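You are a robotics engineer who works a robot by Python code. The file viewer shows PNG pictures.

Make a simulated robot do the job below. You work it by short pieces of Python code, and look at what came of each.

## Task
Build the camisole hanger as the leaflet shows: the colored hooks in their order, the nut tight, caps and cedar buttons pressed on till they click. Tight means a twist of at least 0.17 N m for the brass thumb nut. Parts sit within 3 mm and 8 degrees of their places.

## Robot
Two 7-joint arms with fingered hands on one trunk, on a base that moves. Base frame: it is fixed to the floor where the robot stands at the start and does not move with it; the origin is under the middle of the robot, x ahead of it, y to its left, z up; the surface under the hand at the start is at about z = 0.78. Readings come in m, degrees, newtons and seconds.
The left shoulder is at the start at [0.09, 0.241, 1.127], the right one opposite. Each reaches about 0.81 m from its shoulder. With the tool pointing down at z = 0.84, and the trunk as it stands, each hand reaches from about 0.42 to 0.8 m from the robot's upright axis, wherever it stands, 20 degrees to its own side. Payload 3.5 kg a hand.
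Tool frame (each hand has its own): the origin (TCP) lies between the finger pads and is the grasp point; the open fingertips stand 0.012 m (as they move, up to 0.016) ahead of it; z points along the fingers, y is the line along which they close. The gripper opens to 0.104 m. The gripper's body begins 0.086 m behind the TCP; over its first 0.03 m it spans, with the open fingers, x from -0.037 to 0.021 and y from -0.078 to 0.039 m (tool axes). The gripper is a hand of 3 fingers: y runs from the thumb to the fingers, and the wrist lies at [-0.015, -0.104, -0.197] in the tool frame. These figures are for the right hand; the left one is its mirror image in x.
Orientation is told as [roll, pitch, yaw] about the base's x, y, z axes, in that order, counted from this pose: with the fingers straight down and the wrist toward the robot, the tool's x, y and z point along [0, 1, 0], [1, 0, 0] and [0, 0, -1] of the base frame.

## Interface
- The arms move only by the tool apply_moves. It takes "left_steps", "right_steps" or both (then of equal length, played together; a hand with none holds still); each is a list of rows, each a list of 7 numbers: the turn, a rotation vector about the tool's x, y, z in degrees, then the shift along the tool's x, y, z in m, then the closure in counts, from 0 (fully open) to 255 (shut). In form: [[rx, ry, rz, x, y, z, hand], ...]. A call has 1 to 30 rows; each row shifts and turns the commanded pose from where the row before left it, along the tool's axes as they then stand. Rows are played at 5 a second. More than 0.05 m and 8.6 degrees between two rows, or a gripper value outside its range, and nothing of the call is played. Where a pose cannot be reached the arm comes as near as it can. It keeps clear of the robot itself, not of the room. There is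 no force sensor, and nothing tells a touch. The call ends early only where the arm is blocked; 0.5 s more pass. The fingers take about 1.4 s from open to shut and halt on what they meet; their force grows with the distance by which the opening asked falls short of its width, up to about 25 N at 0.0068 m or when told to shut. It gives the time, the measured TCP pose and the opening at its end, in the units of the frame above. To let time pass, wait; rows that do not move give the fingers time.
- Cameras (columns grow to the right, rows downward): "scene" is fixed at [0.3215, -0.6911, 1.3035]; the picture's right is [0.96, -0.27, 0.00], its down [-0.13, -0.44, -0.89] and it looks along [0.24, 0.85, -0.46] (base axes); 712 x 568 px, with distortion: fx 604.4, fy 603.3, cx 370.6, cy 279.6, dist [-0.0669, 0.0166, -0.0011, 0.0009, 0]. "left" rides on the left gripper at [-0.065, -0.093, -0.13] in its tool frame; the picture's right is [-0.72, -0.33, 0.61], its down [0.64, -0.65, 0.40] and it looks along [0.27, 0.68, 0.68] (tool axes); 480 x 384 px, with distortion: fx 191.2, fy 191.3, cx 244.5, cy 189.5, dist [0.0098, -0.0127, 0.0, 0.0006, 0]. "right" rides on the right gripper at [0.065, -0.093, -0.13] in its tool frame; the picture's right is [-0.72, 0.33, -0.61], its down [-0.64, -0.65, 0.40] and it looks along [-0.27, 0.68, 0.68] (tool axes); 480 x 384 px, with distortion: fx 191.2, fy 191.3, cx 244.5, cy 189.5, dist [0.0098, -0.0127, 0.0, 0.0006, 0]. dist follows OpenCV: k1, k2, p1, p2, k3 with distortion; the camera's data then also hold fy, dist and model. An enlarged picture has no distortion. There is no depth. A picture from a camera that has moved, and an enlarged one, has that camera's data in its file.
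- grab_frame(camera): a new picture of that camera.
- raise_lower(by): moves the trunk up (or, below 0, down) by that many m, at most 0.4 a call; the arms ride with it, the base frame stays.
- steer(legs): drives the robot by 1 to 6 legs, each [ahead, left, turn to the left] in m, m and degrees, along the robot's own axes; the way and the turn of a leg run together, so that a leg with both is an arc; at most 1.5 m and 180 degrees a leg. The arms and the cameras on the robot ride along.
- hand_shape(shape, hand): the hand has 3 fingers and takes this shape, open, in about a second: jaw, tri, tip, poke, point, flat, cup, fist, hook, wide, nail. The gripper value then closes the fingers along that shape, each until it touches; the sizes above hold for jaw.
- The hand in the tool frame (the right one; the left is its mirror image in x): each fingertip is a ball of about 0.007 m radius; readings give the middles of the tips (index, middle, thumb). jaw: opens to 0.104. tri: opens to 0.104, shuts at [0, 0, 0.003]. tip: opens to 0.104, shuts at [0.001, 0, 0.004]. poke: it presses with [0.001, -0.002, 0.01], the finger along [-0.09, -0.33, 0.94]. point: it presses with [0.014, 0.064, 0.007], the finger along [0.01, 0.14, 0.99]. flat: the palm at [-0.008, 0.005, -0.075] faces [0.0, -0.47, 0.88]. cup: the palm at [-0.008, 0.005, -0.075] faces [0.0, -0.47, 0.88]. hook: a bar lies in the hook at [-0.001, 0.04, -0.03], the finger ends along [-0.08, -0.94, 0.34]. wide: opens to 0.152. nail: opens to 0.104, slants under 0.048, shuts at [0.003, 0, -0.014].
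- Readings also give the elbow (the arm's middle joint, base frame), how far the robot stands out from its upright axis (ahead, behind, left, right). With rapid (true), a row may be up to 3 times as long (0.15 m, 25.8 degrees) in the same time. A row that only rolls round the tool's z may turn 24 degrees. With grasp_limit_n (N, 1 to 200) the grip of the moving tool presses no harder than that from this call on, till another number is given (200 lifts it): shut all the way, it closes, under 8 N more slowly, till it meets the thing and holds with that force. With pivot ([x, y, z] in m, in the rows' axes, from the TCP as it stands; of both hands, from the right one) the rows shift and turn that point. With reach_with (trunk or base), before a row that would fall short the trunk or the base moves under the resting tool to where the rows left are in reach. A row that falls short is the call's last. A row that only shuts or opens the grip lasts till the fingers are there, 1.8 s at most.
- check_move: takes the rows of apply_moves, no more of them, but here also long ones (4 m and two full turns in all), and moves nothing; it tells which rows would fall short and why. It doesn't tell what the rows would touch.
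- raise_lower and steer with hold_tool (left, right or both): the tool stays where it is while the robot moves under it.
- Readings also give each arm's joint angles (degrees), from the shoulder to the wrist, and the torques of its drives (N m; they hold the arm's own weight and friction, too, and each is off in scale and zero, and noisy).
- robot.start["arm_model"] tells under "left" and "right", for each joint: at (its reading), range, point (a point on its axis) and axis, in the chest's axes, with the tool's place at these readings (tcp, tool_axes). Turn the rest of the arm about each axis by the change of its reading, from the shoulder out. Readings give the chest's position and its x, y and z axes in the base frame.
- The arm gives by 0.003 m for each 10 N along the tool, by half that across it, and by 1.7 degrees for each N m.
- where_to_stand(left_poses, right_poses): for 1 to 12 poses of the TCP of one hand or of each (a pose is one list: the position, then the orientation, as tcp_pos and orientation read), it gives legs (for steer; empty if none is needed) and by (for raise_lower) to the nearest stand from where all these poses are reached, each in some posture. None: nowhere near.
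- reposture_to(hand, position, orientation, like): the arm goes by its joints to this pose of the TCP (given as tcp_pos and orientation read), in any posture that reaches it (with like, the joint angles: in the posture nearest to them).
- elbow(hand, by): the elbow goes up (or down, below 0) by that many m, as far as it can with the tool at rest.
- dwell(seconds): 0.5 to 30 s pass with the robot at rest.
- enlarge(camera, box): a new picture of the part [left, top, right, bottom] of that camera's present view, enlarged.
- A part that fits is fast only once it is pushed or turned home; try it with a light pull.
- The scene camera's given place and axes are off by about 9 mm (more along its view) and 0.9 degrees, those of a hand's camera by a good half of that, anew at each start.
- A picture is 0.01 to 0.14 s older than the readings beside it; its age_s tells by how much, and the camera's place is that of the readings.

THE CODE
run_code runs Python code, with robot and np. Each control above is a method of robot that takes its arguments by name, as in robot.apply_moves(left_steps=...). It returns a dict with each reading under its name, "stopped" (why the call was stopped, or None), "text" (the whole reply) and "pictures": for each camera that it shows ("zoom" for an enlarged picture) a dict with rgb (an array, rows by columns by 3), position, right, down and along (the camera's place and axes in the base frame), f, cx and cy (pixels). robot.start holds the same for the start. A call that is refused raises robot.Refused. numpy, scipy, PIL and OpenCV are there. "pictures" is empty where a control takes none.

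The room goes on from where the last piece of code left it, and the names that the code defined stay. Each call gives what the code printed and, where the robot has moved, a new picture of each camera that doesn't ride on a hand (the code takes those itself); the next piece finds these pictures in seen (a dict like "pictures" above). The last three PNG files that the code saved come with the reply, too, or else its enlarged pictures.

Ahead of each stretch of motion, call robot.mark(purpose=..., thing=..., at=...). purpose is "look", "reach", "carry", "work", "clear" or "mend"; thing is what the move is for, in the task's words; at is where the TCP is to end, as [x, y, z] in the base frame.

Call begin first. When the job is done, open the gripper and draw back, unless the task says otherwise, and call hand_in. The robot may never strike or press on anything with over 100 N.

Request:
begin()

```text
The code runs in /workdir/runs/start0.
clock: 0.0
left_tcp_pos: [0.3665, 0.443, 1.0931]
left_orientation: [0.0, 0.1, 0.0]
left_grip_width: 0.1037
left_shape: jaw
left_fingertips: [[-0.0059, 0.0578, 0.0022], [0.0111, 0.0589, 0.0043], [-0.0001, -0.0588, 0.0014]]
left_joint angles: [9.0, 75.4, 52.8, 124.5, 87.6, -106.7, 23.6]
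left_joint torques: [3.65, 11.13, 3.61, -1.17, -0.22, 0.64, 0.0]
left_elbow: [0.1036, 0.5392, 1.0748]
right_tcp_pos: [0.4735, 0.037, 1.1888]
right_orientation: [0.1, 0.0, 0.0]
right_grip_width: 0.1035
right_shape: jaw
right_fingertips: [[0.0063, 0.0585, 0.0035], [-0.0114, 0.0592, 0.0041], [0.0002, -0.0593, 0.002]]
right_joint angles: [122.2, 1.1, -62.2, 86.4, 70.3, -115.2, 76.8]
right_joint torques: [11.34, 3.53, 5.04, -2.62, -0.03, 0.28, 0.1]
right_elbow: [0.365, -0.2194, 1.2465]
trunk travel left (down, up): [-0.225, 0.529]
robot x, y, heading: [-0.0021, -0.0027, -0.3]
stands out: [0.549, 0.24, 0.604, 0.305]
chest position: [0.071, -0.0003, 1.1314]
chest axes: [[0.9807, 0.0, -0.1953], [0.0, 1.0, 0.0], [0.1953, 0.0, 0.9807]]
at 0 s; pictures: scene
```

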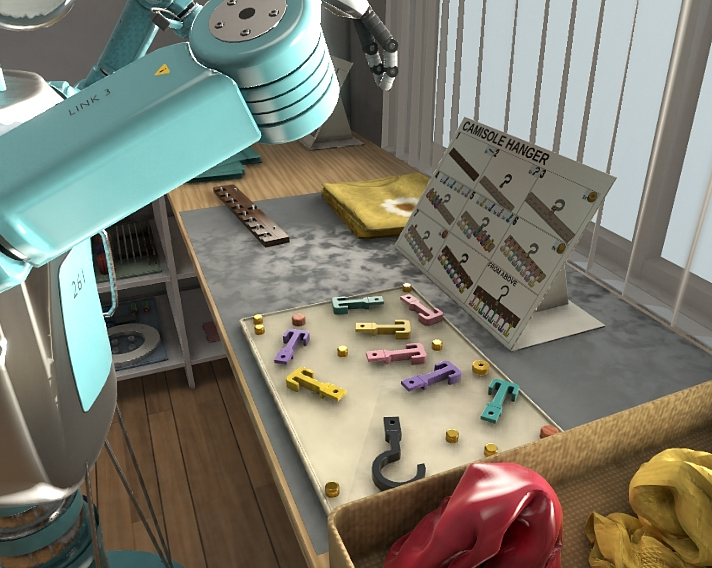

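```python
from PIL import Image
import cv2, json
def save(p,name):
    Image.fromarray(np.asarray(p['rgb']).astype(np.uint8)).save(name)
print({k:v for k,v in robot.start.items() if k not in('pictures','text')})
r=robot.enlarge(camera='scene',box=[390,110,630,350]); 
print(r['text'])
z=r['pictures']['zoom']; print({k:v for k,v in z.items() if k!='rgb'}, z['rgb'].shape)
save(z,'a.png')
for c,n in (('left','b.png'),('right','c.png')):
    r=robot.grab_frame(camera=c); save(r['pictures'][c],n); print({k:v for k,v in r['pictures'][c].items() if k!='rgb'})
```

```text
{'stopped': None, 'clock': 0.0, 'left_tcp_pos': [0.3665, 0.443, 1.0931], 'left_orientation': [0.0, 0.1, 0.0], 'left_grip_width': 0.1037, 'left_shape': 'jaw', 'left_fingertips': [[-0.0059, 0.0578, 0.0022], [0.0111, 0.0589, 0.0043], [-0.0001, -0.0588, 0.0014]], 'left_joint angles': [9.0, 75.4, 52.8, 124.5, 87.6, -106.7, 23.6], 'left_joint torques': [3.65, 11.13, 3.61, -1.17, -0.22, 0.64, 0.0], 'left_elbow': [0.1036, 0.5392, 1.0748], 'right_tcp_pos': [0.4735, 0.037, 1.1888], 'right_orientation': [0.1, 0.0, 0.0], 'right_grip_width': 0.1035, 'right_shape': 'jaw', 'right_fingertips': [[0.0063, 0.0585, 0.0035], [-0.0114, 0.0592, 0.0041], [0.0002, -0.0593, 0.002]], 'right_joint angles': [122.2, 1.1, -62.2, 86.4, 70.3, -115.2, 76.8], 'right_joint torques': [11.34, 3.53, 5.04, -2.62, -0.03, 0.28, 0.1], 'right_elbow': [0.365, -0.2194, 1.2465], 'trunk travel left (down, up)': [-0.225, 0.529], 'robot x, y, heading': [-0.0021, -0.0027, -0.3], 'stands out': [0.549, 0.24, 0.604, 0.305], 'chest position': [0.071, -0.0003, 1.1314], 'chest axes': [[0.9807, 0.0, -0.1953], [0.0, 1.0, 0.0], [0.1953, 0.0, 0.9807]], 'arm_model': {'left': {'at': [9.0, 75.37, 52.83, 124.54, 87.64, -106.72, 23.56], 'range': [[-66.0, 170.0], [-23.0, 147.0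], [-147.0, 147.0], [2.0, 144.0], [-164.0, 164.0], [-115.0, 115.0], [-172.0, 172.0]], 'point': [[0.02, 0.1735, 0.0], [0.02, 0.2405, 0.0], [0.0236, 0.3281, -0.0226], [0.0456, 0.5381, -0.0507], [0.0872, 0.5302, 0.0328], [0.1573, 0.4577, 0.1931], [0.1983, 0.4577, 0.1565]], 'axis': [[0.0, -1.0, 0.0], [0.9877, 0.0, 0.1565], [-0.0395, -0.9676, 0.2495], [0.8785, -0.1526, -0.4527], [-0.3698, 0.3828, -0.8466], [-0.2662, -0.9167, -0.2982], [-0.7461, 0.0001, 0.6658]], 'slides': [False, False, False, False, False, False, False], 'tcp': [0.2982, 0.4426, 0.02], 'tool_axes': [[0.0, 1.0, -0.0001], [0.9808, 0.0, 0.1952], [0.1952, -0.0001, -0.9808]]}, 'right': {'at': [122.16, 1.14, -62.2, 86.45, 70.35, -115.16, 76.84], 'range': [[-66.0, 170.0], [-23.0, 147.0], [-147.0, 147.0], [2.0, 144.0], [-164.0, 164.0], [-115.0, 115.0], [-172.0, 172.0]], 'point': [[0.02, -0.1735, 0.0], [0.02, -0.2405, 0.0], [0.0966, -0.2423, 0.0482], [0.2686, -0.2211, 0.1721], [0.2772, -0.1447, 0.2255], [0.243, 0.0222, 0.3082], [0.2841, 0.0221, 0.2715]], 'axis': [[0.0, -1.0, 0.0], [0.5323, 0.0, -0.8466], [0.8464, -0.0199, 0.5322], [-0.4787, -0.4663, 0.7439], [-0.1804, 0.8815, 0.4364], [0.6482, -0.2271, 0.7268], [0.7463, -0.0001, -0.6656]], 'slides': [False, False, False, False, False, False, False], 'tcp': [0.384, 0.0372, 0.1351], 'tool_axes': [[-0.0003, 1.0, -0.0005], [0.9807, 0.0004, 0.1955], [0.1955, -0.0004, -0.9807]]}}}
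2.34 times; it has an f, cx and cy of its own
{'position': array([ 0.3215, -0.6911,  1.3035]), 'right': array([ 0.9616, -0.2743,  0.    ]), 'down': array([-0.1258, -0.4409, -0.8887]), 'along': array([ 0.2438,  0.8546, -0.4585]), 'f': 1414.2, 'cx': 25.1, 'cy': 403.4, 'age_s': 0.103} (571, 712, 3)
{'position': array([0.2729, 0.378 , 1.2212]), 'right': array([-0.3252, -0.72  , -0.613 ]), 'down': array([-0.6556,  0.6389, -0.4026]), 'along': array([ 0.6815,  0.2709, -0.6799]), 'f': 191.2, 'cx': 244.5, 'cy': 189.5, 'fy': 191.3, 'dist': array([ 0.0098, -0.0127,  0.    ,  0.0006,  0.    ]), 'model': 'radial', 'age_s': 0.026}
{'position': array([0.3813, 0.1027, 1.3183]), 'right': array([ 0.3257, -0.7192,  0.6137]), 'down': array([-0.6523, -0.6408, -0.4048]), 'along': array([ 0.6844, -0.2685, -0.6778]), 'f': 191.2, 'cx': 244.5, 'cy': 189.5, 'fy': 191.3, 'dist': array([ 0.0098, -0.0127,  0.    ,  0.0006,  0.    ]), 'model': 'radial', 'age_s': 0.019}
at 0 s; pictures: a.png, b.png, c.png
```

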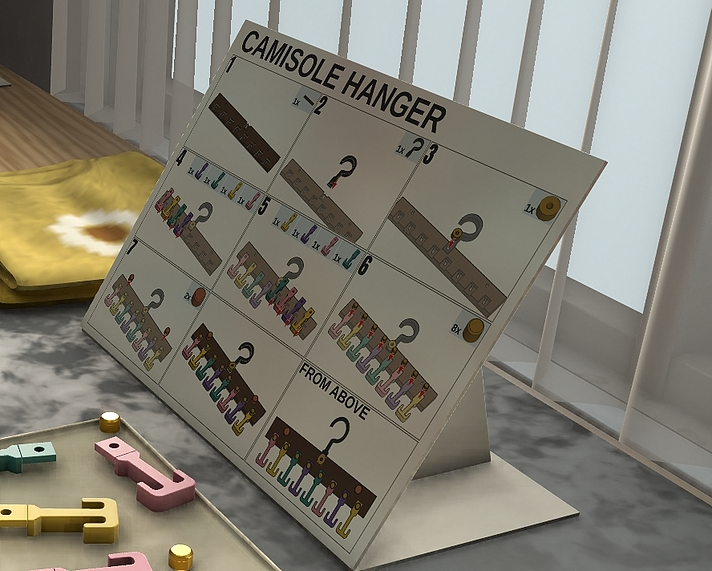

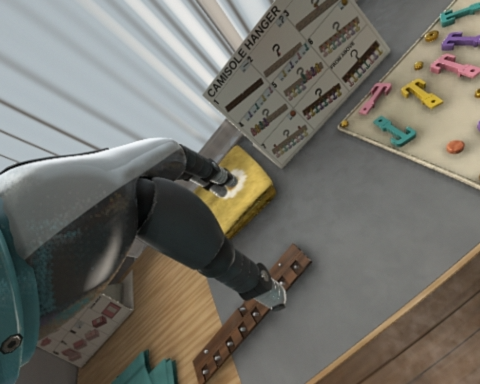

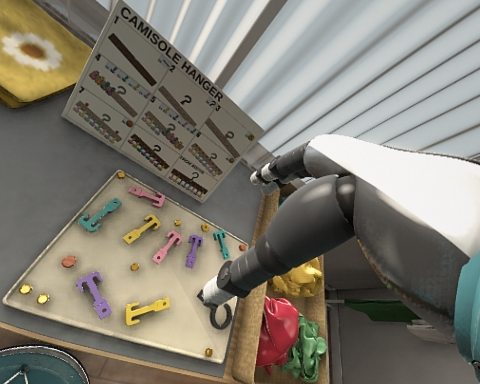

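```python
def zoom(cam,box,name=None):
    r=robot.enlarge(camera=cam,box=[int(b) for b in box]); z=r['pictures']['zoom']
    if name: save(z,name)
    return z
zA=zoom('scene',[435,125,545,225],'a.png')
zB=zoom('scene',[505,155,615,255],'b.png')
zC=zoom('scene',[450,245,560,345],'c.png')
```

```text
at 0 s; pictures: a.png, b.png, c.png
```

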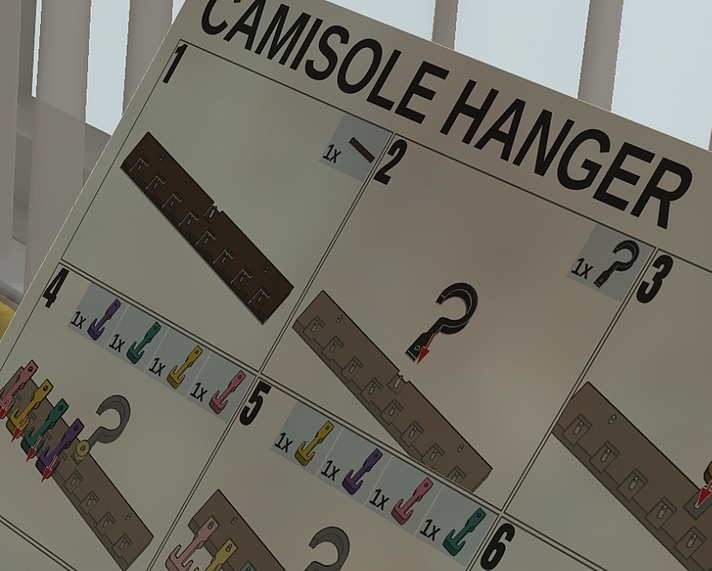

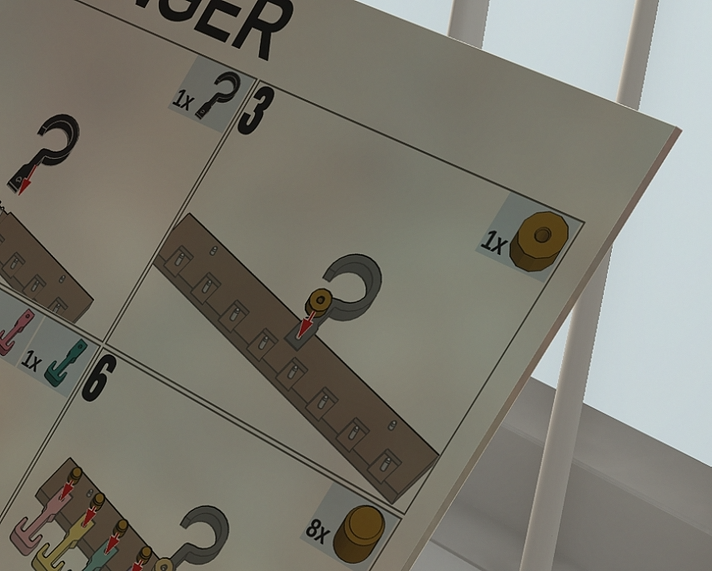

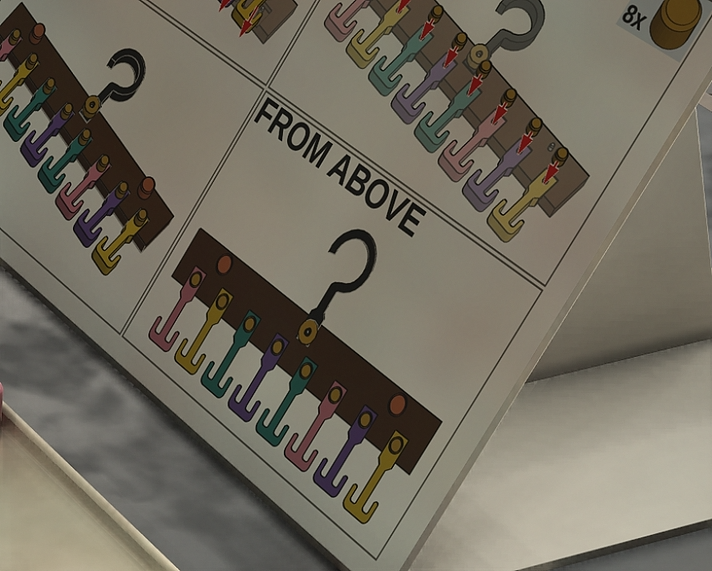

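```python
zA=zoom('scene',[200,170,300,255],'a.png')
zB=zoom('scene',[235,275,405,415],'b.png')
zC=zoom('scene',[370,275,570,435],'c.png')
```

```text
at 0 s; pictures: a.png, b.png, c.png
```

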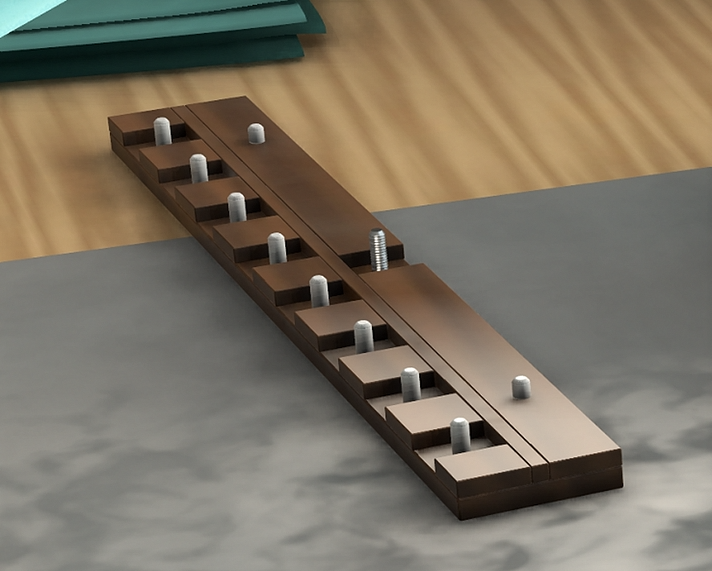

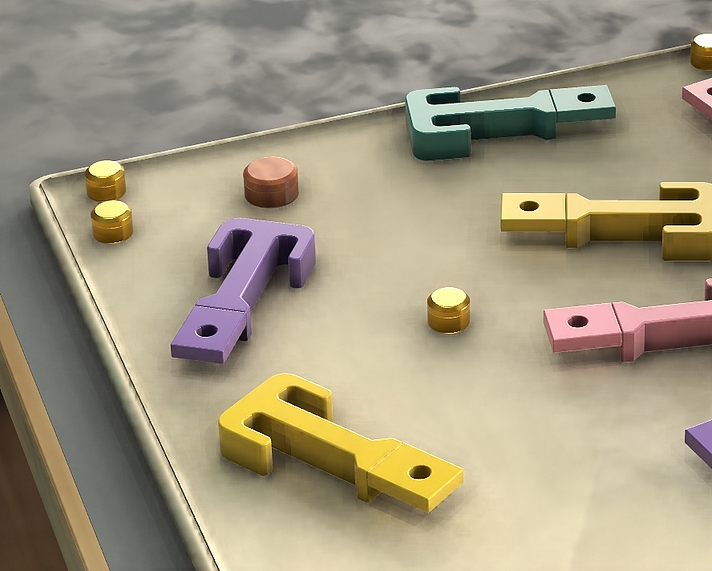

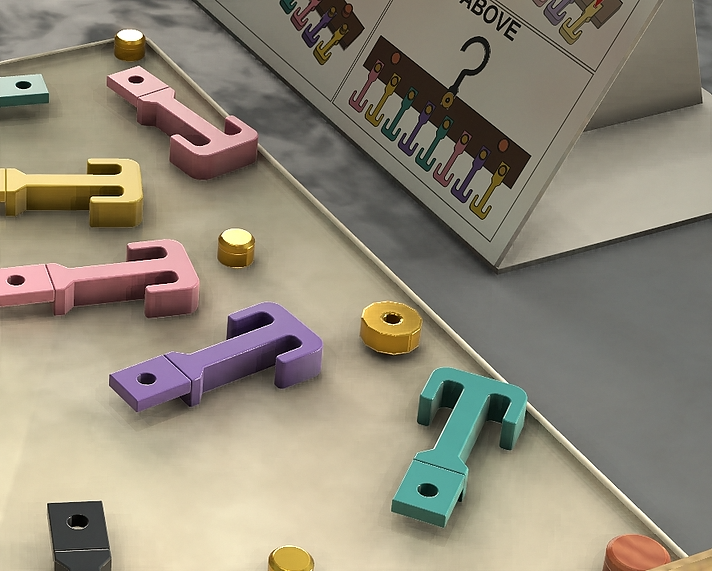

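```python
zD=zoom('scene',[310,385,480,520],'a.png')
zE=zoom('left',[180,230,340,384],'b.png')
zF=zoom('right',[0,160,270,376],'c.png')
```

```text
at 0 s; pictures: a.png, b.png, c.png
```

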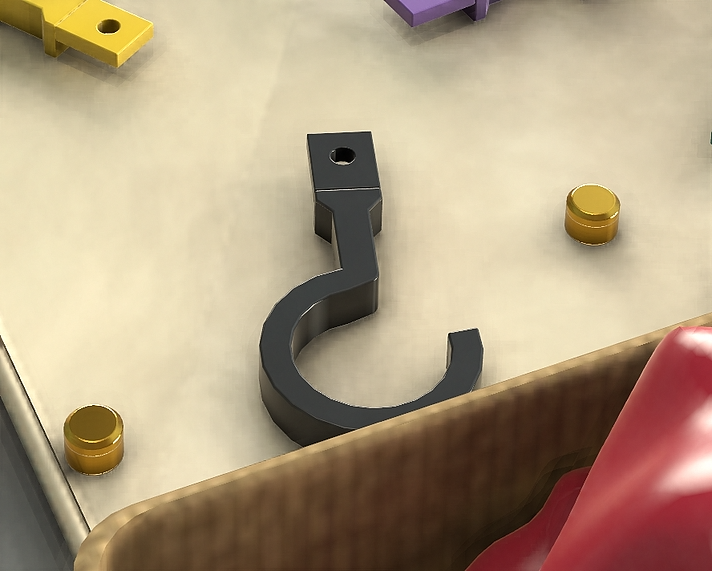

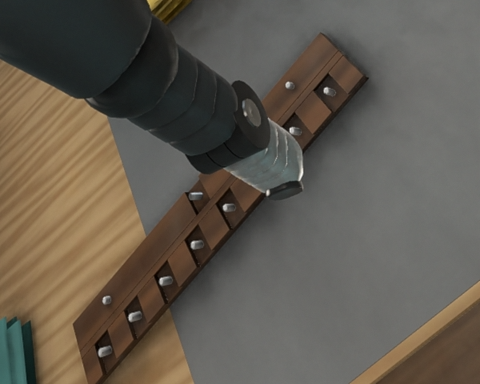

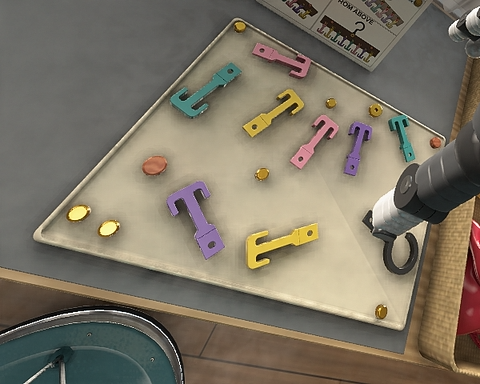

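```python
from scipy.spatial.transform import Rotation as Rot
def ray(p,u,v):
    if 'dist' in p and p.get('dist') is not None:
        K=np.array([[p['f'],0,p['cx']],[0,p.get('fy',p['f']),p['cy']],[0,0,1]])
        x,y=cv2.undistortPoints(np.array([[[u,v]]],float),K,np.array(p['dist'],float))[0,0]
    else:
        x,y=(u-p['cx'])/p['f'],(v-p['cy'])/p['f']
    d=np.array(p['right'])*x+np.array(p['down'])*y+np.array(p['along'])
    return np.array(p['position'],float),d/np.linalg.norm(d)
def onz(p,u,v,z):
    o,d=ray(p,u,v); return o+d*(z-o[2])/d[2]
def tri(obs):
    A=np.zeros((3,3));b=np.zeros(3);R=[]
    for p,u,v in obs:
        o,d=ray(p,u,v);M=np.eye(3)-np.outer(d,d);A+=M;b+=M@o;R.append((o,M))
    X=np.linalg.solve(A,b); return X,[float(np.linalg.norm(M@(X-o))) for o,M in R]
np.set_printoptions(precision=4,suppress=True,linewidth=160)
S0={'A':zA,'B':zB,'C':zC,'D':zD,'E':zE,'F':zF}
print('bar pins')
for a,b in [((460,421),(328,90)),((410,370),(294,130)),((277,235),(196,243)),((237,195),(165,280)),((198,156),(134,315)),((162,119),(103,350)),((521,378),(289,85)),((256,125),(106,299))]:
    print(tri([(zA,*a),(zE,*b)]), onz(zA,*a,0.80))
print('tray')
for z,a,b in [(zB,(105,168),(78,212)),(zB,(111,209),(108,227)),(zB,(271,168),(153,164)),(zB,(449,297),(262,173)),(zB,(206,330),(211,244)),(zB,(420,471),(310,232)),(zB,(528,205),(254,126)),(zB,(586,97),(232,70)),(zC,(129,36),(240,26)),(zC,(392,317),(376,109)),(zD,(94,422),(381,311))]:
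    print(tri([(z,*a),(zF,*b)]), onz(z,*a,0.795))
```

```text
bar pins
(array([0.4227, 0.5209, 0.7968]), [0.00996523002252736, 0.0099652300225274]) [0.4321 0.5215 0.8   ]
(array([0.4111, 0.5677, 0.7973]), [0.010883437598852005, 0.010883437598851926]) [0.4216 0.5697 0.8   ]
(array([0.3774, 0.7062, 0.7989]), [0.012950218390334474, 0.012950218390334573]) [0.3903 0.7123 0.8   ]
(array([0.3658, 0.7518, 0.7995]), [0.013940457021478248, 0.013940457021478145]) [0.3797 0.7595 0.8   ]
(array([0.3546, 0.7968, 0.8009]), [0.014249479280330962, 0.01424947928033106]) [0.3689 0.8079 0.8   ]
(array([0.3435, 0.8431, 0.8017]), [0.014846668665755243, 0.014846668665755257]) [0.3584 0.8561 0.8   ]
(array([0.4467, 0.5536, 0.7956]), [0.010201651197640353, 0.010201651197640478]) [0.456  0.5526 0.8   ]
(array([0.3788, 0.8346, 0.7976]), [0.014436163915740338, 0.014436163915740348]) [0.393  0.8388 0.8   ]
tray
(array([0.3723, 0.1784, 0.7965]), [0.004496607976573204, 0.004496607976573205]) [0.377  0.1803 0.795 ]
(array([0.3715, 0.1468, 0.7959]), [0.004043297252890589, 0.004043297252890595]) [0.3756 0.1478 0.795 ]
(array([0.4377, 0.1622, 0.7946]), [0.004156194927964345, 0.004156194927964474]) [0.4418 0.1618 0.795 ]
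(array([0.4874, 0.0526, 0.7935]), [0.002381830471474956, 0.002381830471475173]) [0.4894 0.0509 0.795 ]
(array([0.3959, 0.0493, 0.7985]), [0.0028096110741107202, 0.0028096110741106764]) [0.3992 0.0543 0.795 ]
(array([ 0.4538, -0.0516,  0.7981]), [0.0010105459365406864, 0.0010105459365405559]) [ 0.4557 -0.0475  0.795 ]
(array([0.5323, 0.1039, 0.7956]), [0.0020317691072218587, 0.0020317691072218465]) [0.5347 0.1056 0.795 ]
(array([0.5802, 0.1827, 0.7951]), [0.0012084897342136787, 0.0012084897342136633]) [0.5816 0.1835 0.795 ]
(array([0.6493, 0.2263, 0.7892]), [0.0022695128936489673, 0.002269512893649032]) [0.6482 0.2175 0.795 ]
(array([ 0.673 , -0.0437,  0.794 ]), [0.0005744863828454421, 0.0005744863828453323]) [ 0.6716 -0.0454  0.795 ]
(array([ 0.4137, -0.2104,  0.7934]), [0.0004227521181213591, 0.0004227521181214165]) [ 0.4138 -0.212   0.795 ]
at 0 s; pictures: none, as the robot has not moved
```

```python
import time
def proj(p,X):
    X=np.asarray(X,float); d=X-np.array(p['position'])
    x=d@np.array(p['right']);y=d@np.array(p['down']);z=d@np.array(p['along'])
    x=x/z;y=y/z
    if p.get('dist') is not None:
        k1,k2,p1,p2,k3=p['dist'];r2=x*x+y*y;s=1+k1*r2+k2*r2*r2+k3*r2**3
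        x,y=x*s+2*p1*x*y+p2*(r2+2*x*x),y*s+p1*(r2+2*y*y)+2*p2*x*y
    return np.stack([x*p['f']+p['cx'],y*p.get('fy',p['f'])+p['cy']],-1)
def plan(ps,x0,x1,y0,y1,z,res,grid=None):
    # picture up = +x, left = +y
    xs=np.arange(x1,x0,-res);ys=np.arange(y1,y0,-res)
    X=np.stack(np.broadcast_arrays(xs[:,None],ys[None,:],z),-1)
    out=np.zeros(X.shape,np.uint8)
    for p in ps:
        uv=proj(p,X).astype(np.float32);im=np.asarray(p['rgb']).astype(np.uint8)
        w=cv2.remap(im,uv[...,0],uv[...,1],cv2.INTER_CUBIC)
        m=(uv[...,0]>1)&(uv[...,0]<im.shape[1]-2)&(uv[...,1]>1)&(uv[...,1]<im.shape[0]-2)
        out[m]=w[m]
    if grid:
        for gx in np.arange(np.ceil(x0/grid)*grid,x1,grid):
            r=int(round((x1-gx)/res));cv2.line(out,(0,r),(12,r),(255,0,0),1);cv2.putText(out,'%.3f'%gx,(14,r+4),0,0.35,(255,0,0),1)
            for gy in np.arange(np.ceil(y0/grid)*grid,y1,grid):
                c=int(round((y1-gy)/res));cv2.drawMarker(out,(c,r),(255,0,0),cv2.MARKER_CROSS,5,1)
        for gy in np.arange(np.ceil(y0/grid)*grid,y1,grid):
            c=int(round((y1-gy)/res));cv2.putText(out,'%.3f'%gy,(c-15,12),0,0.35,(255,0,0),1)
    return out
sc=robot.start['pictures']['scene']
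Image.fromarray(plan([sc],0.15,1.05,-0.45,1.15,0.78,0.0014,0.1)).save('a.png')
Image.fromarray(plan([sc,zB,zC,zD],0.33,0.75,-0.27,0.27,0.796,0.0005,0.05)).save('b.png')
```

```text
at 0 s; pictures: a.png, b.png
```

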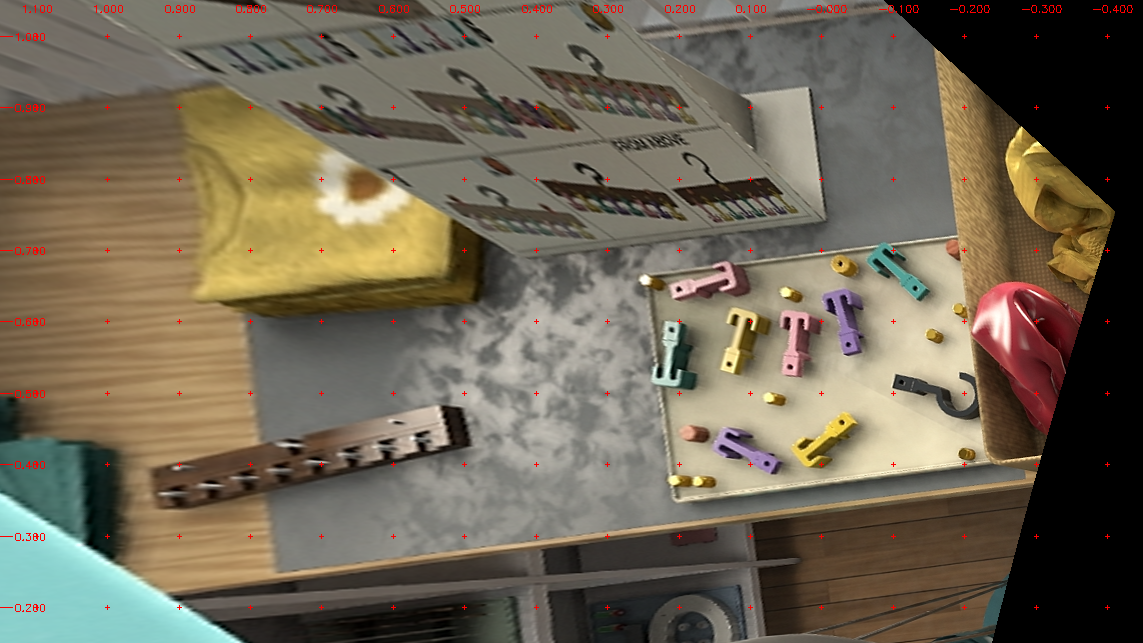

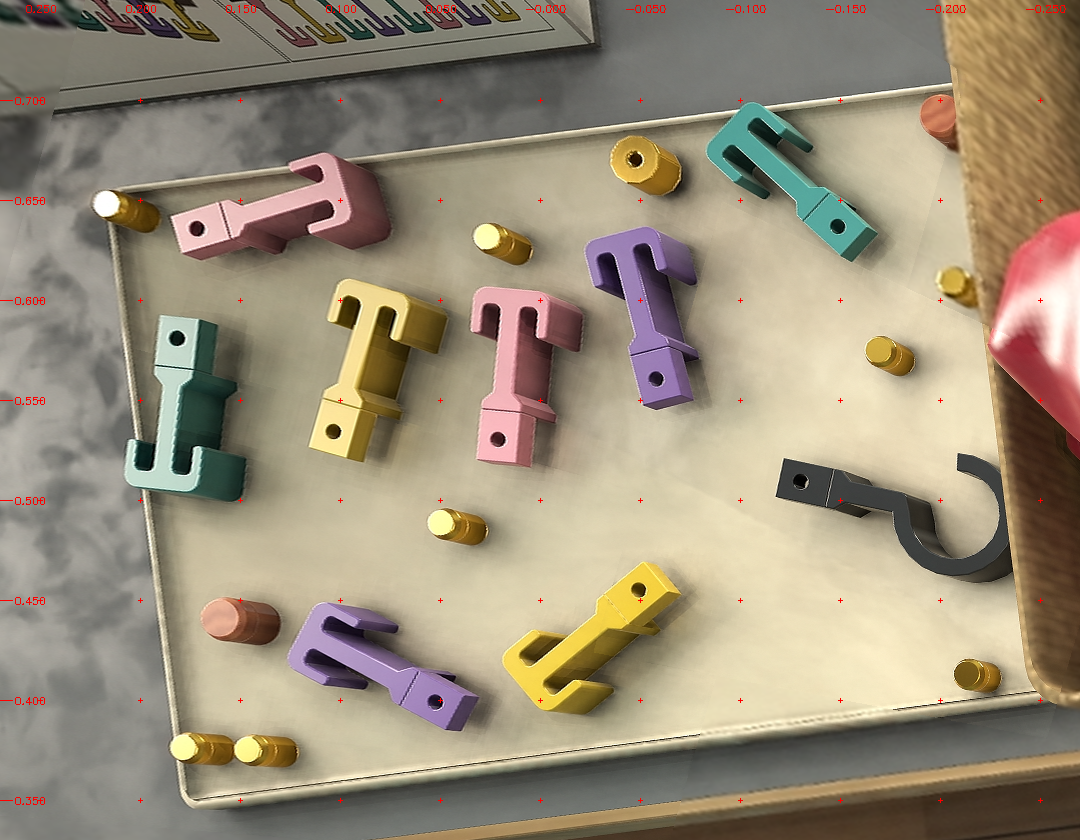

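```python
R0=np.array([[0,1,0],[1,0,0],[0,0,-1.]]).T
def Rof(o): return Rot.from_euler('xyz',o,degrees=True).as_matrix()@R0
def oof(R): return Rot.from_matrix(R@R0.T).as_euler('xyz',degrees=True)
AM=robot.start['arm_model']
def fk(h,q,full=False):
    m=AM[h];R=np.eye(3);t=np.zeros(3);P=[];A=[]
    for i in range(7):
        a=np.array(m['axis'][i]);a=a/np.linalg.norm(a);p=np.array(m['point'][i])
        P.append(R@p+t);A.append(R@a)
        Ri=Rot.from_rotvec(a*np.radians(q[i]-m['at'][i])).as_matrix()
        t=R@(p-Ri@p)+t;R=R@Ri
    x=R@np.array(m['tcp'])+t;Rt=R@np.array(m['tool_axes']).T
    return (x,Rt,np.array(P),np.array(A)) if full else (x,Rt)
C0=np.array(robot.start['chest position']);CA=np.array(robot.start['chest axes']).T
for h in('left','right'):
    x,Rt,P,A=fk(h,AM[h]['at'],True);print(C0+CA@x,oof(CA@Rt));print((CA@P.T).T+C0)
print(CA)
def W(l=None,r=None):
    k={}
    if l:k['left_poses']=l
    if r:k['right_poses']=r
    try: return robot.where_to_stand(**k)['text']
    except Exception as e: return str(e)
z=0.795
bar=[[0.385,0.51,z,0,0,104],[0.305,0.835,z,0,0,104],[0.345,0.845,z+.01,0,0,60]]
print(W(bar))
print(W(bar+[[0.573,0.112,z,0,0,-102],[0.57,0.018,z,0,0,-95]]))
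print(W(bar+[[0.573,0.112,z,0,0,-102],[0.57,0.018,z,0,0,-95],[0.665,-0.12,z,0,0,-44]]))
print(W(bar+[[0.573,0.112,z,0,0,-102],[0.57,0.018,z,0,0,-95],[0.665,-0.12,z,0,0,-44],[0.69,-0.2,z,0,0,-45],[0.414,-0.21,z,0,0,-70]]))
```

```text
[0.3674 0.4423 1.0928] [-0.0057  0.0067  0.0006]
[[0.0906 0.1732 1.1275]
 [0.0906 0.2402 1.1275]
 [0.0897 0.3278 1.1046]
 [0.1058 0.5378 1.0728]
 [0.1629 0.5299 1.1465]
 [0.263  0.4574 1.2901]
 [0.296  0.4574 1.2462]]
[0.474  0.0369 1.1889] [-0.0238 -0.0112  0.0227]
[[ 0.0906 -0.1738  1.1275]
 [ 0.0906 -0.2408  1.1275]
 [ 0.1751 -0.2426  1.1598]
 [ 0.368  -0.2214  1.2477]
 [ 0.3869 -0.145   1.2984]
 [ 0.3695  0.0219  1.3862]
 [ 0.4026  0.0218  1.3422]]
[[ 0.9807  0.      0.1953]
 [ 0.      1.      0.    ]
 [-0.1953  0.      0.9807]]
legs: [[0.0, 0.15, 0.0]]
by: 0.0
legs: [[0.075, 0.075, 0.0]]
by: 0.0
legs: [[0.075, 0.075, 0.0], [0.0, 0.0, -15.0]]
by: 0.0
legs: [[0.075, 0.0, 0.0]]
by: -0.1
at 0 s; pictures: scene
```

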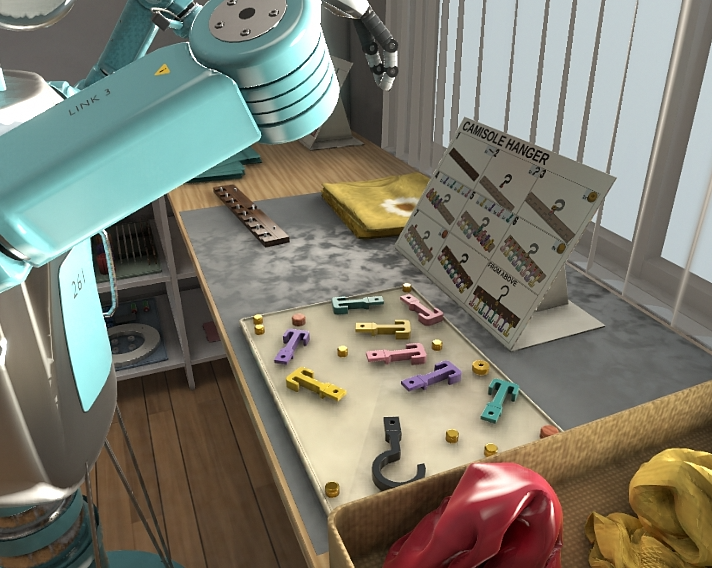

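```python
zA1=zoom('scene',[232,205,296,256]); zA2=zoom('scene',[205,175,269,226])
Image.fromarray(np.hstack([zA2['rgb'],zA1['rgb']]).astype(np.uint8)).save('a.png')
Image.fromarray(plan([zA,zA1],0.33,0.50,0.46,0.92,0.794,0.00035,0.02)).save('b.png')
z1=zoom('scene',[462,352,502,384]);z2=zoom('scene',[432,420,472,452]);z3=zoom('scene',[278,304,318,336]);z4=zoom('scene',[285,360,355,416])
Image.fromarray(np.vstack([np.hstack([z1['rgb'][:560],z2['rgb'][:560]]),np.hstack([z3['rgb'][:560],z4['rgb'][:560]])]).astype(np.uint8)).save('c.png')
for z_ in(zA1,zA2,z1,z2,z3,z4):print(z_['f'],z_['rgb'].shape)
```

```text
6661.0 (571, 712, 3)
6625.4 (571, 712, 3)
8917.4 (571, 712, 3)
8917.4 (571, 712, 3)
8917.4 (571, 712, 3)
6076.9 (571, 712, 3)
at 0 s; pictures: a.png, b.png, c.png
```

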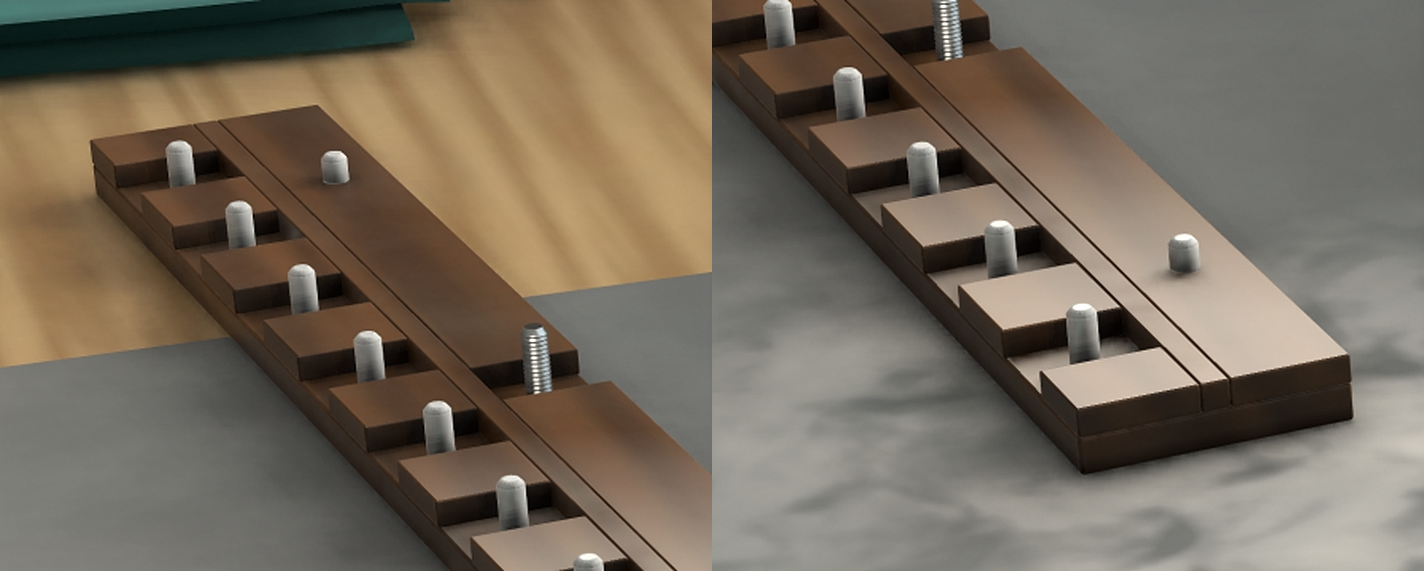

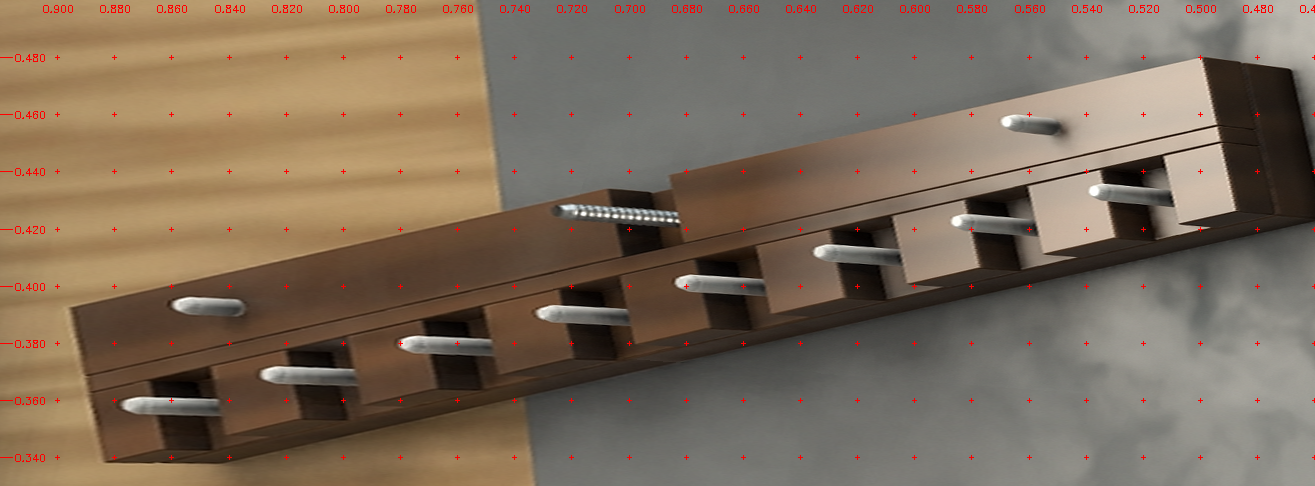

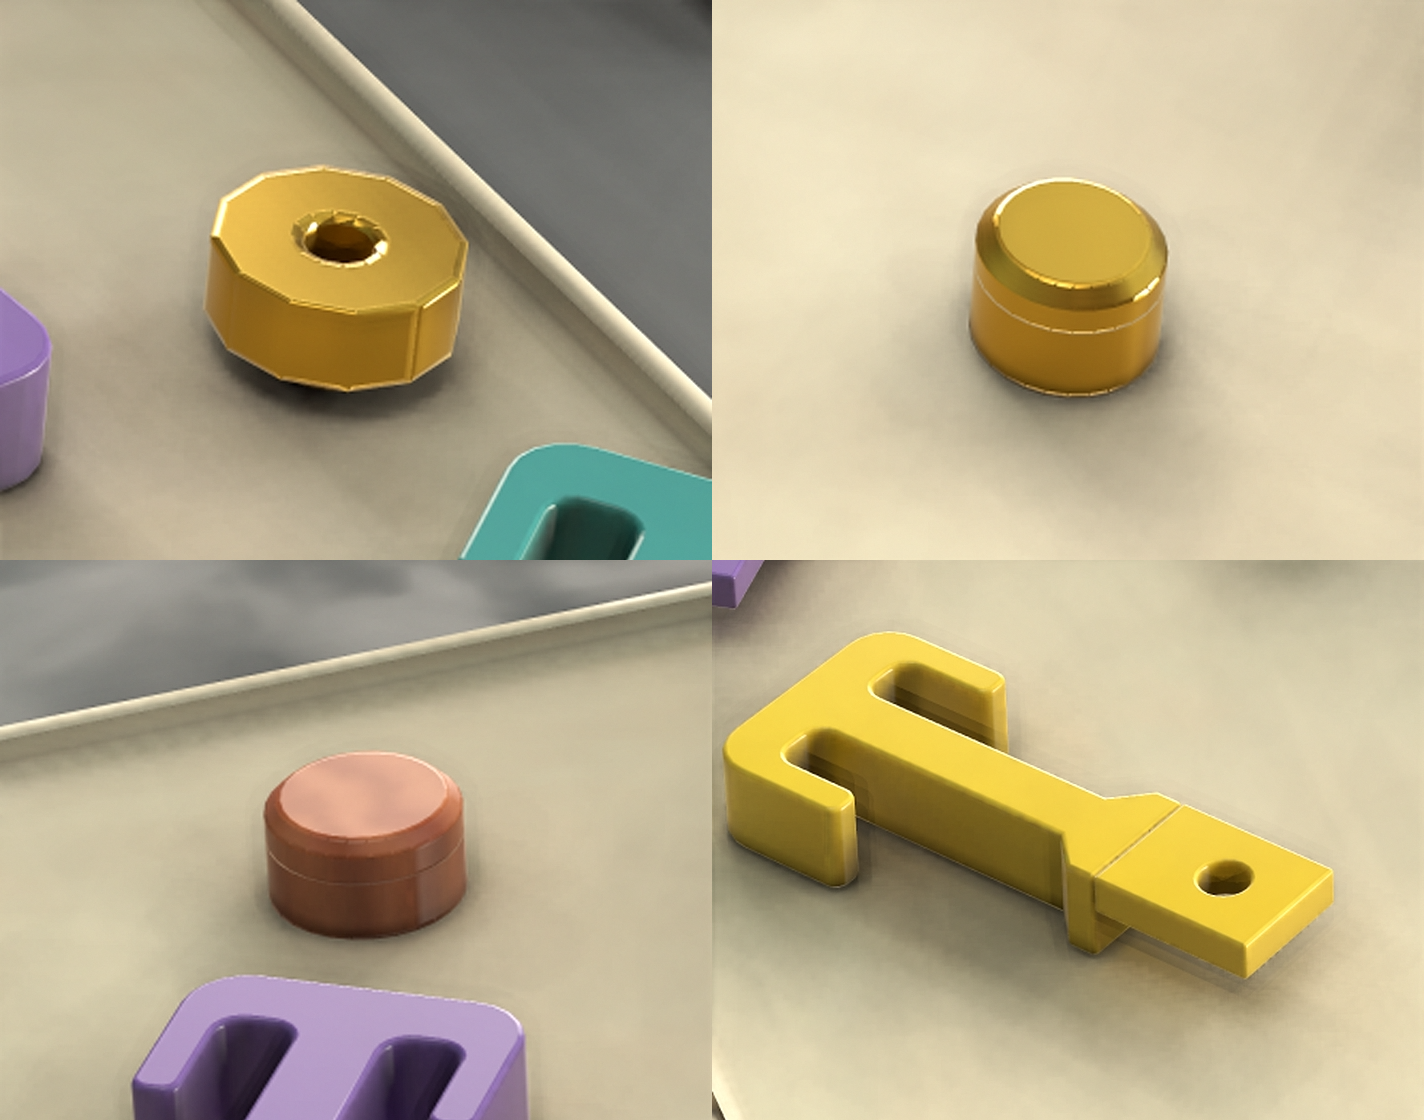

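```python
from scipy.optimize import least_squares
def rodr(a,t):
    K=np.array([[0,-a[2],a[1]],[a[2],0,-a[0]],[-a[1],a[0],0]]);return np.eye(3)+np.sin(t)*K+(1-np.cos(t))*K@K
_M={h:(np.array([np.array(a)/np.linalg.norm(a) for a in AM[h]['axis']]),np.array(AM[h]['point']),np.array(AM[h]['at']),np.array(AM[h]['tcp']),Rot.from_matrix(np.array(AM[h]['tool_axes']).T).as_matrix(),np.array(AM[h]['range'])) for h in AM}
def fk(h,q):
    ax,pt,at,tcp,ta,_=_M[h];R=np.eye(3);t=np.zeros(3);P=[];A=[]
    for i in range(7):
        P.append(R@pt[i]+t);A.append(R@ax[i]);Ri=rodr(ax[i],np.radians(q[i]-at[i]));t=R@(pt[i]-Ri@pt[i])+t;R=R@Ri
    return R@tcp+t,R@ta,np.array(P),np.array(A)
def chest(bx,by,bh,c0=C0,ca=CA):
    Rz=rodr([0,0,1],np.radians(bh));return np.array([bx,by,0])+Rz@c0,Rz@ca
def ik(h,pos,R,ch,q0,it=60,ns=0.3):
    c,ca=ch;p=ca.T@(np.array(pos)-c);Rc=ca.T@R;q=np.array(q0,float);rg=_M[h][5];mid=rg.mean(1);hw=(rg[:,1]-rg[:,0])/2
    for k in range(it):
        x,Rt,P,A=fk(h,q);e=np.r_[p-x,0.3*Rot.from_matrix(Rc@Rt.T).as_rotvec()]
        J=np.vstack([np.cross(A,x-P).T,0.3*A.T]);Ji=J.T@np.linalg.inv(J@J.T+1e-4*np.eye(6))
        u=(q-mid)/hw;g=-u**5*ns*(k<it-8)
        dq=Ji@e+(np.eye(7)-Ji@J)@g;dq*=min(1,0.25/(np.abs(dq).max()+1e-9))
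        q=np.clip(q+np.degrees(dq),rg[:,0],rg[:,1])
    x,Rt,P,A=fk(h,q);err=np.linalg.norm(np.r_[p-x,0.3*Rot.from_matrix(Rc@Rt.T).as_rotvec()])
    return q,err,np.minimum(q-rg[:,0],rg[:,1]-q).min(),c+ca@P[3]
def ikpath(h,poses,ch,q0,n=6):
    q=np.array(q0,float);x,Rt,_,_=fk(h,q);cur=np.r_[ch[0]+ch[1]@x,oof(ch[1]@Rt)];out=[]
    for P in poses:
        P=np.array(P,float)
        for s in np.linspace(0,1,n+1)[1:]:
            w=cur+(P-cur)*s;q,e,m,el=ik(h,w[:3],Rof(w[3:]),ch,q,it=16 if s<1 else 40)
        cur=P;out.append((q,e,m,el))
    return out
def rep(h,poses,ch,q0):
    for P,(q,e,m,el) in zip(poses,ikpath(h,poses,ch,q0)): print(np.round(P,3),np.round(q),'err %.3f marg %.0f'%(e,m),np.round(el,2))
z=0.792
seq=[[0.643,0.133,z,0,0,15],[0.305,0.835,z,0,0,-76],[0.573,0.112,z,0,0,-102],[0.316,0.79,z,0,0,104],[0.542,0.186,z,0,0,-96],[0.327,0.745,z,0,0,-76],[0.6,-0.048,z,0,0,-75],[0.338,0.70,z,0,0,104],[0.665,-0.12,z,0,0,-44],[0.35,0.65,z,0,0,104],[0.57,0.018,z,0,0,-95],[0.36,0.61,z,0,0,104],[0.417,0.088,z,0,0,-26],[0.372,0.56,z,0,0,104],[0.43,-0.02,z,0,0,40],[0.385,0.51,z,0,0,104],[0.69,-0.2,z,0,0,-45],[0.414,-0.21,z,0,0,-70]]
for b in [(0.05,0.08,0),(0.05,0.0,0)]:
    print(b);rep('left',seq,chest(*b),AM['left']['at'])
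```

```text
(0.05, 0.08, 0)
[ 0.643  0.133  0.792  0.     0.    15.   ] [-66. 147.  59.  96.  51. -69. 115.] err 0.225 marg 0 [0.4  0.46 1.17]
[  0.305   0.835   0.792   0.      0.    -76.   ] [ 55.  73. -22.   7. -96. 110.  32.] err 0.066 marg 5 [0.23 0.61 1.07]
[   0.573    0.112    0.792    0.       0.    -102.   ] [ 170.  -23.  -24.    2.  -93.  111. -172.] err 0.744 marg 0 [0.22 0.19 1.39]
[  0.316   0.79    0.792   0.      0.    104.   ] [ 170.  -23.  -25.    2.  -94.  109. -172.] err 1.353 marg 0 [0.22 0.19 1.39]
[  0.542   0.186   0.792   0.      0.    -96.   ] [ 170.  -23.  -22.    2.  -91.  112. -172.] err 0.746 marg 0 [0.21 0.19 1.39]
[  0.327   0.745   0.792   0.      0.    -76.   ] [ 170.  -23.  -27.    2.  -95.  110. -172.] err 1.017 marg 0 [0.22 0.19 1.39]
[  0.6    -0.048   0.792   0.      0.    -75.   ] [ 170.  -23.  -21.    2.  -88.  107. -172.] err 0.731 marg 0 [0.21 0.19 1.39]
[  0.338   0.7     0.792   0.      0.    104.   ] [ 170.  -23.  -26.    2.  -93.  102. -172.] err 1.319 marg 0 [0.22 0.19 1.39]
[  0.665  -0.12    0.792   0.      0.    -44.   ] [ 170.  -23.  -20.    2.  -86.  103. -172.] err 0.783 marg 0 [0.21 0.19 1.39]
[  0.35    0.65    0.792   0.      0.    104.   ] [ 170.  -23.  -27.    2.  -93.  100. -172.] err 1.293 marg 0 [0.22 0.19 1.39]
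[  0.57    0.018   0.792   0.      0.    -95.   ] [ 170.  -23.  -23.    2.  -89.  107. -172.] err 0.734 marg 0 [0.22 0.19 1.39]
[  0.36    0.61    0.792   0.      0.    104.   ] [ 170.  -23.  -28.    2.  -93.  101. -172.] err 1.267 marg 0 [0.22 0.19 1.39]
[  0.417   0.088   0.792   0.      0.    -26.   ] [ 170.  -23.  -26.    2.  -90.  105. -172.] err 0.710 marg 0 [0.22 0.19 1.39]
[  0.372   0.56    0.792   0.      0.    104.   ] [ 170.  -23.  -28.    2.  -93.  101. -172.] err 1.238 marg 0 [0.22 0.19 1.39]
[ 0.43  -0.02   0.792  0.     0.    40.   ] [ 170.  -23.  -24.    2.  -88.  102. -172.] err 0.874 marg 0 [0.22 0.19 1.39]
[  0.385   0.51    0.792   0.      0.    104.   ] [ 170.  -23.  -28.    2.  -92.   99. -172.] err 1.221 marg 0 [0.22 0.19 1.39]
[  0.69   -0.2     0.792   0.      0.    -45.   ] [ 170.  -23.  -22.    2.  -85.  101. -172.] err 0.803 marg 0 [0.21 0.19 1.39]
[  0.414  -0.21    0.792   0.      0.    -70.   ] [ 170.  -23.  -24.    2.  -86.  106. -172.] err 0.697 marg 0 [0.22 0.19 1.39]
(0.05, 0.0, 0)
[ 0.643  0.133  0.792  0.     0.    15.   ] [-66. 147.  54.  97.  50. -61. 110.] err 0.124 marg 0 [0.4  0.39 1.17]
[  0.305   0.835   0.792   0.      0.    -76.   ] [-66. 100.   7.  13.  23.  97.  24.] err 0.237 marg 0 [0.2  0.54 1.11]
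[   0.573    0.112    0.792    0.       0.    -102.   ] [-66. 147.  47.  79. -23.  43.  88.] err 0.083 marg 0 [0.4  0.39 1.17]
[  0.316   0.79    0.792   0.      0.    104.   ] [ 20.  99. -56.  73.  69. -49. 104.] err 0.000 marg 48 [0.15 0.54 1.16]
[  0.542   0.186   0.792   0.      0.    -96.   ] [-63. 144.  36.  90. -17.  37.  82.] err 0.000 marg 3 [0.39 0.4  1.17]
[  0.327   0.745   0.792   0.      0.    -76.   ] [-66. 105.  10.  11.  27. 103.  26.] err 0.268 marg 0 [0.23 0.53 1.12]
[  0.6    -0.048   0.792   0.      0.    -75.   ] [-64. 147.  37.  89. -10.   6. 118.] err 0.264 marg 0 [0.4  0.39 1.17]
[  0.338   0.7     0.792   0.      0.    104.   ] [ 22. 103. -55.  95.  59. -60. 123.] err 0.000 marg 44 [0.15 0.54 1.18]
[  0.665  -0.12    0.792   0.      0.    -44.   ] [ 78.  -8. -76.  48.  54. -50.  12.] err 0.000 marg 15 [0.41 0.17 1.02]
[  0.35    0.65    0.792   0.      0.    104.   ] [ 42. 100. -68. 105.  54. -72. 128.] err 0.000 marg 39 [0.14 0.54 1.16]
[  0.57    0.018   0.792   0.      0.    -95.   ] [ 71.  21. -69.  77.  88. -67. -49.] err 0.000 marg 44 [0.4  0.32 0.99]
[  0.36    0.61    0.792   0.      0.    104.   ] [ 35.  99. -59. 111.  53. -78. 134.] err 0.000 marg 33 [0.15 0.54 1.15]
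[  0.417   0.088   0.792   0.      0.    -26.   ] [ 50.  42. -75. 140.  18. -85.  60.] err 0.000 marg 4 [0.3  0.42 0.94]
[  0.372   0.56    0.792   0.      0.    104.   ] [ 29.  94. -49. 117.  51. -87. 140.] err 0.000 marg 27 [0.16 0.54 1.13]
[ 0.43  -0.02   0.792  0.     0.    40.   ] [  94.   -8. -111.  105.   62. -107.  156.] err 0.000 marg 8 [0.43 0.17 1.08]
[  0.385   0.51    0.792   0.      0.    104.   ] [ 60.  87. -77. 122.  51. -98. 145.] err 0.000 marg 17 [0.18 0.54 1.1 ]
[  0.69   -0.2     0.792   0.      0.    -45.   ] [ 82. -21. -83.  16.  69. -42.   1.] err 0.105 marg 2 [0.4  0.11 1.04]
[  0.414  -0.21    0.792   0.      0.    -70.   ] [ 69.  -7. -86.  90.  41. -64.  27.] err 0.000 marg 16 [0.39 0.17 0.97]
at 0 s; pictures: none, as the robot has not moved
```

```python
def ik(h,pos,R,ch,q0,wc=0.004):
    c,ca=ch;p=ca.T@(np.array(pos)-c);Rc=ca.T@R;rg=_M[h][5];mid=rg.mean(1);hw=(rg[:,1]-rg[:,0])/2
    q0=np.clip(np.array(q0,float),rg[:,0]+.01,rg[:,1]-.01)
    def f(q):
        x,Rt,P,A=fk(h,q);u=(q-mid)/hw
        return np.r_[x-p,0.3*Rot.from_matrix(Rt@Rc.T).as_rotvec(),wc*u**3,0.00003*(q-q0)]
    def jac(q):
        x,Rt,P,A=fk(h,q);u=(q-mid)/hw
        return np.vstack([np.cross(A,x-P).T*np.pi/180,0.3*A.T*np.pi/180,np.diag(3*wc*u**2/hw),0.00003*np.eye(7)])
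    s=least_squares(f,q0,jac,bounds=(rg[:,0],rg[:,1]),max_nfev=40);q=s.x
    x,Rt,P,A=fk(h,q)
    return q,np.linalg.norm(s.fun[:6]),np.minimum(q-rg[:,0],rg[:,1]-q).min(),c+ca@P[3]
def yawscan(h,pos,ch,q0):
    base=ikpath(h,[list(pos)+[0,0,np.degrees(np.arctan2(pos[1]-ch[0][1]-(0.24 if h=='left' else -0.24),pos[0]-ch[0][0]))]],ch,q0)[0][0]
    y0=np.degrees(np.arctan2(pos[1]-ch[0][1]-(0.24 if h=='left' else -0.24),pos[0]-ch[0][0]));res=[]
    for sg in(-1,1):
        q=base;last=None
        for d in range(0,230,8):
            q,e,m,el=ik(h,pos,Rof([0,0,y0+sg*d]),ch,q)
            if e>0.0012 or m<4:break
            last=round(y0+sg*d)
        res.append(last)
    return res
def ikpath(h,poses,ch,q0,n=6):
    q=np.array(q0,float);x,Rt,_,_=fk(h,q);cur=np.r_[ch[0]+ch[1]@x,oof(ch[1]@Rt)];out=[]
    for P in poses:
        P=np.array(P,float)
        for s in np.linspace(0,1,n+1)[1:]:
            w=cur+(P-cur)*s;q,e,m,el=ik(h,w[:3],Rof(w[3:]),ch,q)
        cur=P;out.append((q,e,m,el))
    return out
pl={'pink1':(0.643,0.133),'yel1':(0.573,0.112),'teal1':(0.542,0.186),'pur1':(0.6,-0.048),'teal2':(0.665,-0.12),'pink2':(0.57,0.018),'pur2':(0.417,0.088),'yel2':(0.43,-0.02),'btn':(0.69,-0.2),'cap':(0.414,-0.21),'h1':(0.305,0.835),'h2':(0.316,0.79),'h4':(0.338,0.7),'h6':(0.36,0.61),'h8':(0.385,0.51)}
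t0=time.time()
for b in [(0.07,0.03,0),(0.05,0.15,0)]:
    print(b,{k:yawscan('left',[*v,0.792],chest(*b),AM['left']['at']) for k,v in pl.items()})
print(time.time()-t0)
```

```text
(0.07, 0.03, 0) {'pink1': [None, None], 'yel1': [None, None], 'teal1': [None, None], 'pur1': [None, None], 'teal2': [None, None], 'pink2': [None, None], 'pur2': [None, None], 'yel2': [None, None], 'btn': [None, None], 'cap': [None, None], 'h1': [10, 154], 'h2': [-9, 175], 'h4': [-87, 193], 'h6': [-159, 153], 'h8': [-179, 125]}
(0.05, 0.15, 0) {'pink1': [None, None], 'yel1': [None, None], 'teal1': [None, None], 'pur1': [None, None], 'teal2': [None, None], 'pink2': [None, None], 'pur2': [None, None], 'yel2': [None, None], 'btn': [None, None], 'cap': [None, None], 'h1': [-68, 204], 'h2': [-128, 176], 'h4': [-169, 143], 'h6': [None, None], 'h8': [None, None]}
24.68296194076538
at 0 s; pictures: none, as the robot has not moved
```

```python
qL=[60,30,-50,80,60,-60,30]
for b in [(0.07,0.03,0),(0.05,0.15,0),(0.07,-0.05,0)]:
    print(b,{k:yawscan('left',[*v,0.792],chest(*b),qL) for k,v in pl.items()})
```

```text
(0.07, 0.03, 0) {'pink1': [-127, 113], 'yel1': [-212, 92], 'teal1': [-228, 76], 'pur1': [-123, 45], 'teal2': [-69, -13], 'pink2': [-158, 90], 'pur2': [None, None], 'yel2': [-237, 51], 'btn': [None, None], 'cap': [-116, -44], 'h1': [18, 154], 'h2': [-9, 175], 'h4': [-87, 193], 'h6': [-167, 153], 'h8': [-179, 125]}
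(0.05, 0.15, 0) {'pink1': [-98, 54], 'yel1': [-136, 64], 'teal1': [-218, 86], 'pur1': [-66, -34], 'teal2': [None, None], 'pink2': [-112, 16], 'pur2': [-222, 50], 'yel2': [-149, -5], 'btn': [None, None], 'cap': [None, None], 'h1': [-68, 204], 'h2': [-160, 176], 'h4': [-169, 143], 'h6': [None, None], 'h8': [None, None]}
(0.07, -0.05, 0) {'pink1': [-134, 138], 'yel1': [-218, 94], 'teal1': [-217, 87], 'pur1': [-139, 85], 'teal2': [-87, 33], 'pink2': [-214, 90], 'pur2': [None, None], 'yel2': [-260, 44], 'btn': [-43, -27], 'cap': [-160, 0], 'h1': [68, 108], 'h2': [42, 138], 'h4': [-19, 173], 'h6': [-90, 190], 'h8': [-171, 149]}
at 0 s; pictures: none, as the robot has not moved
```

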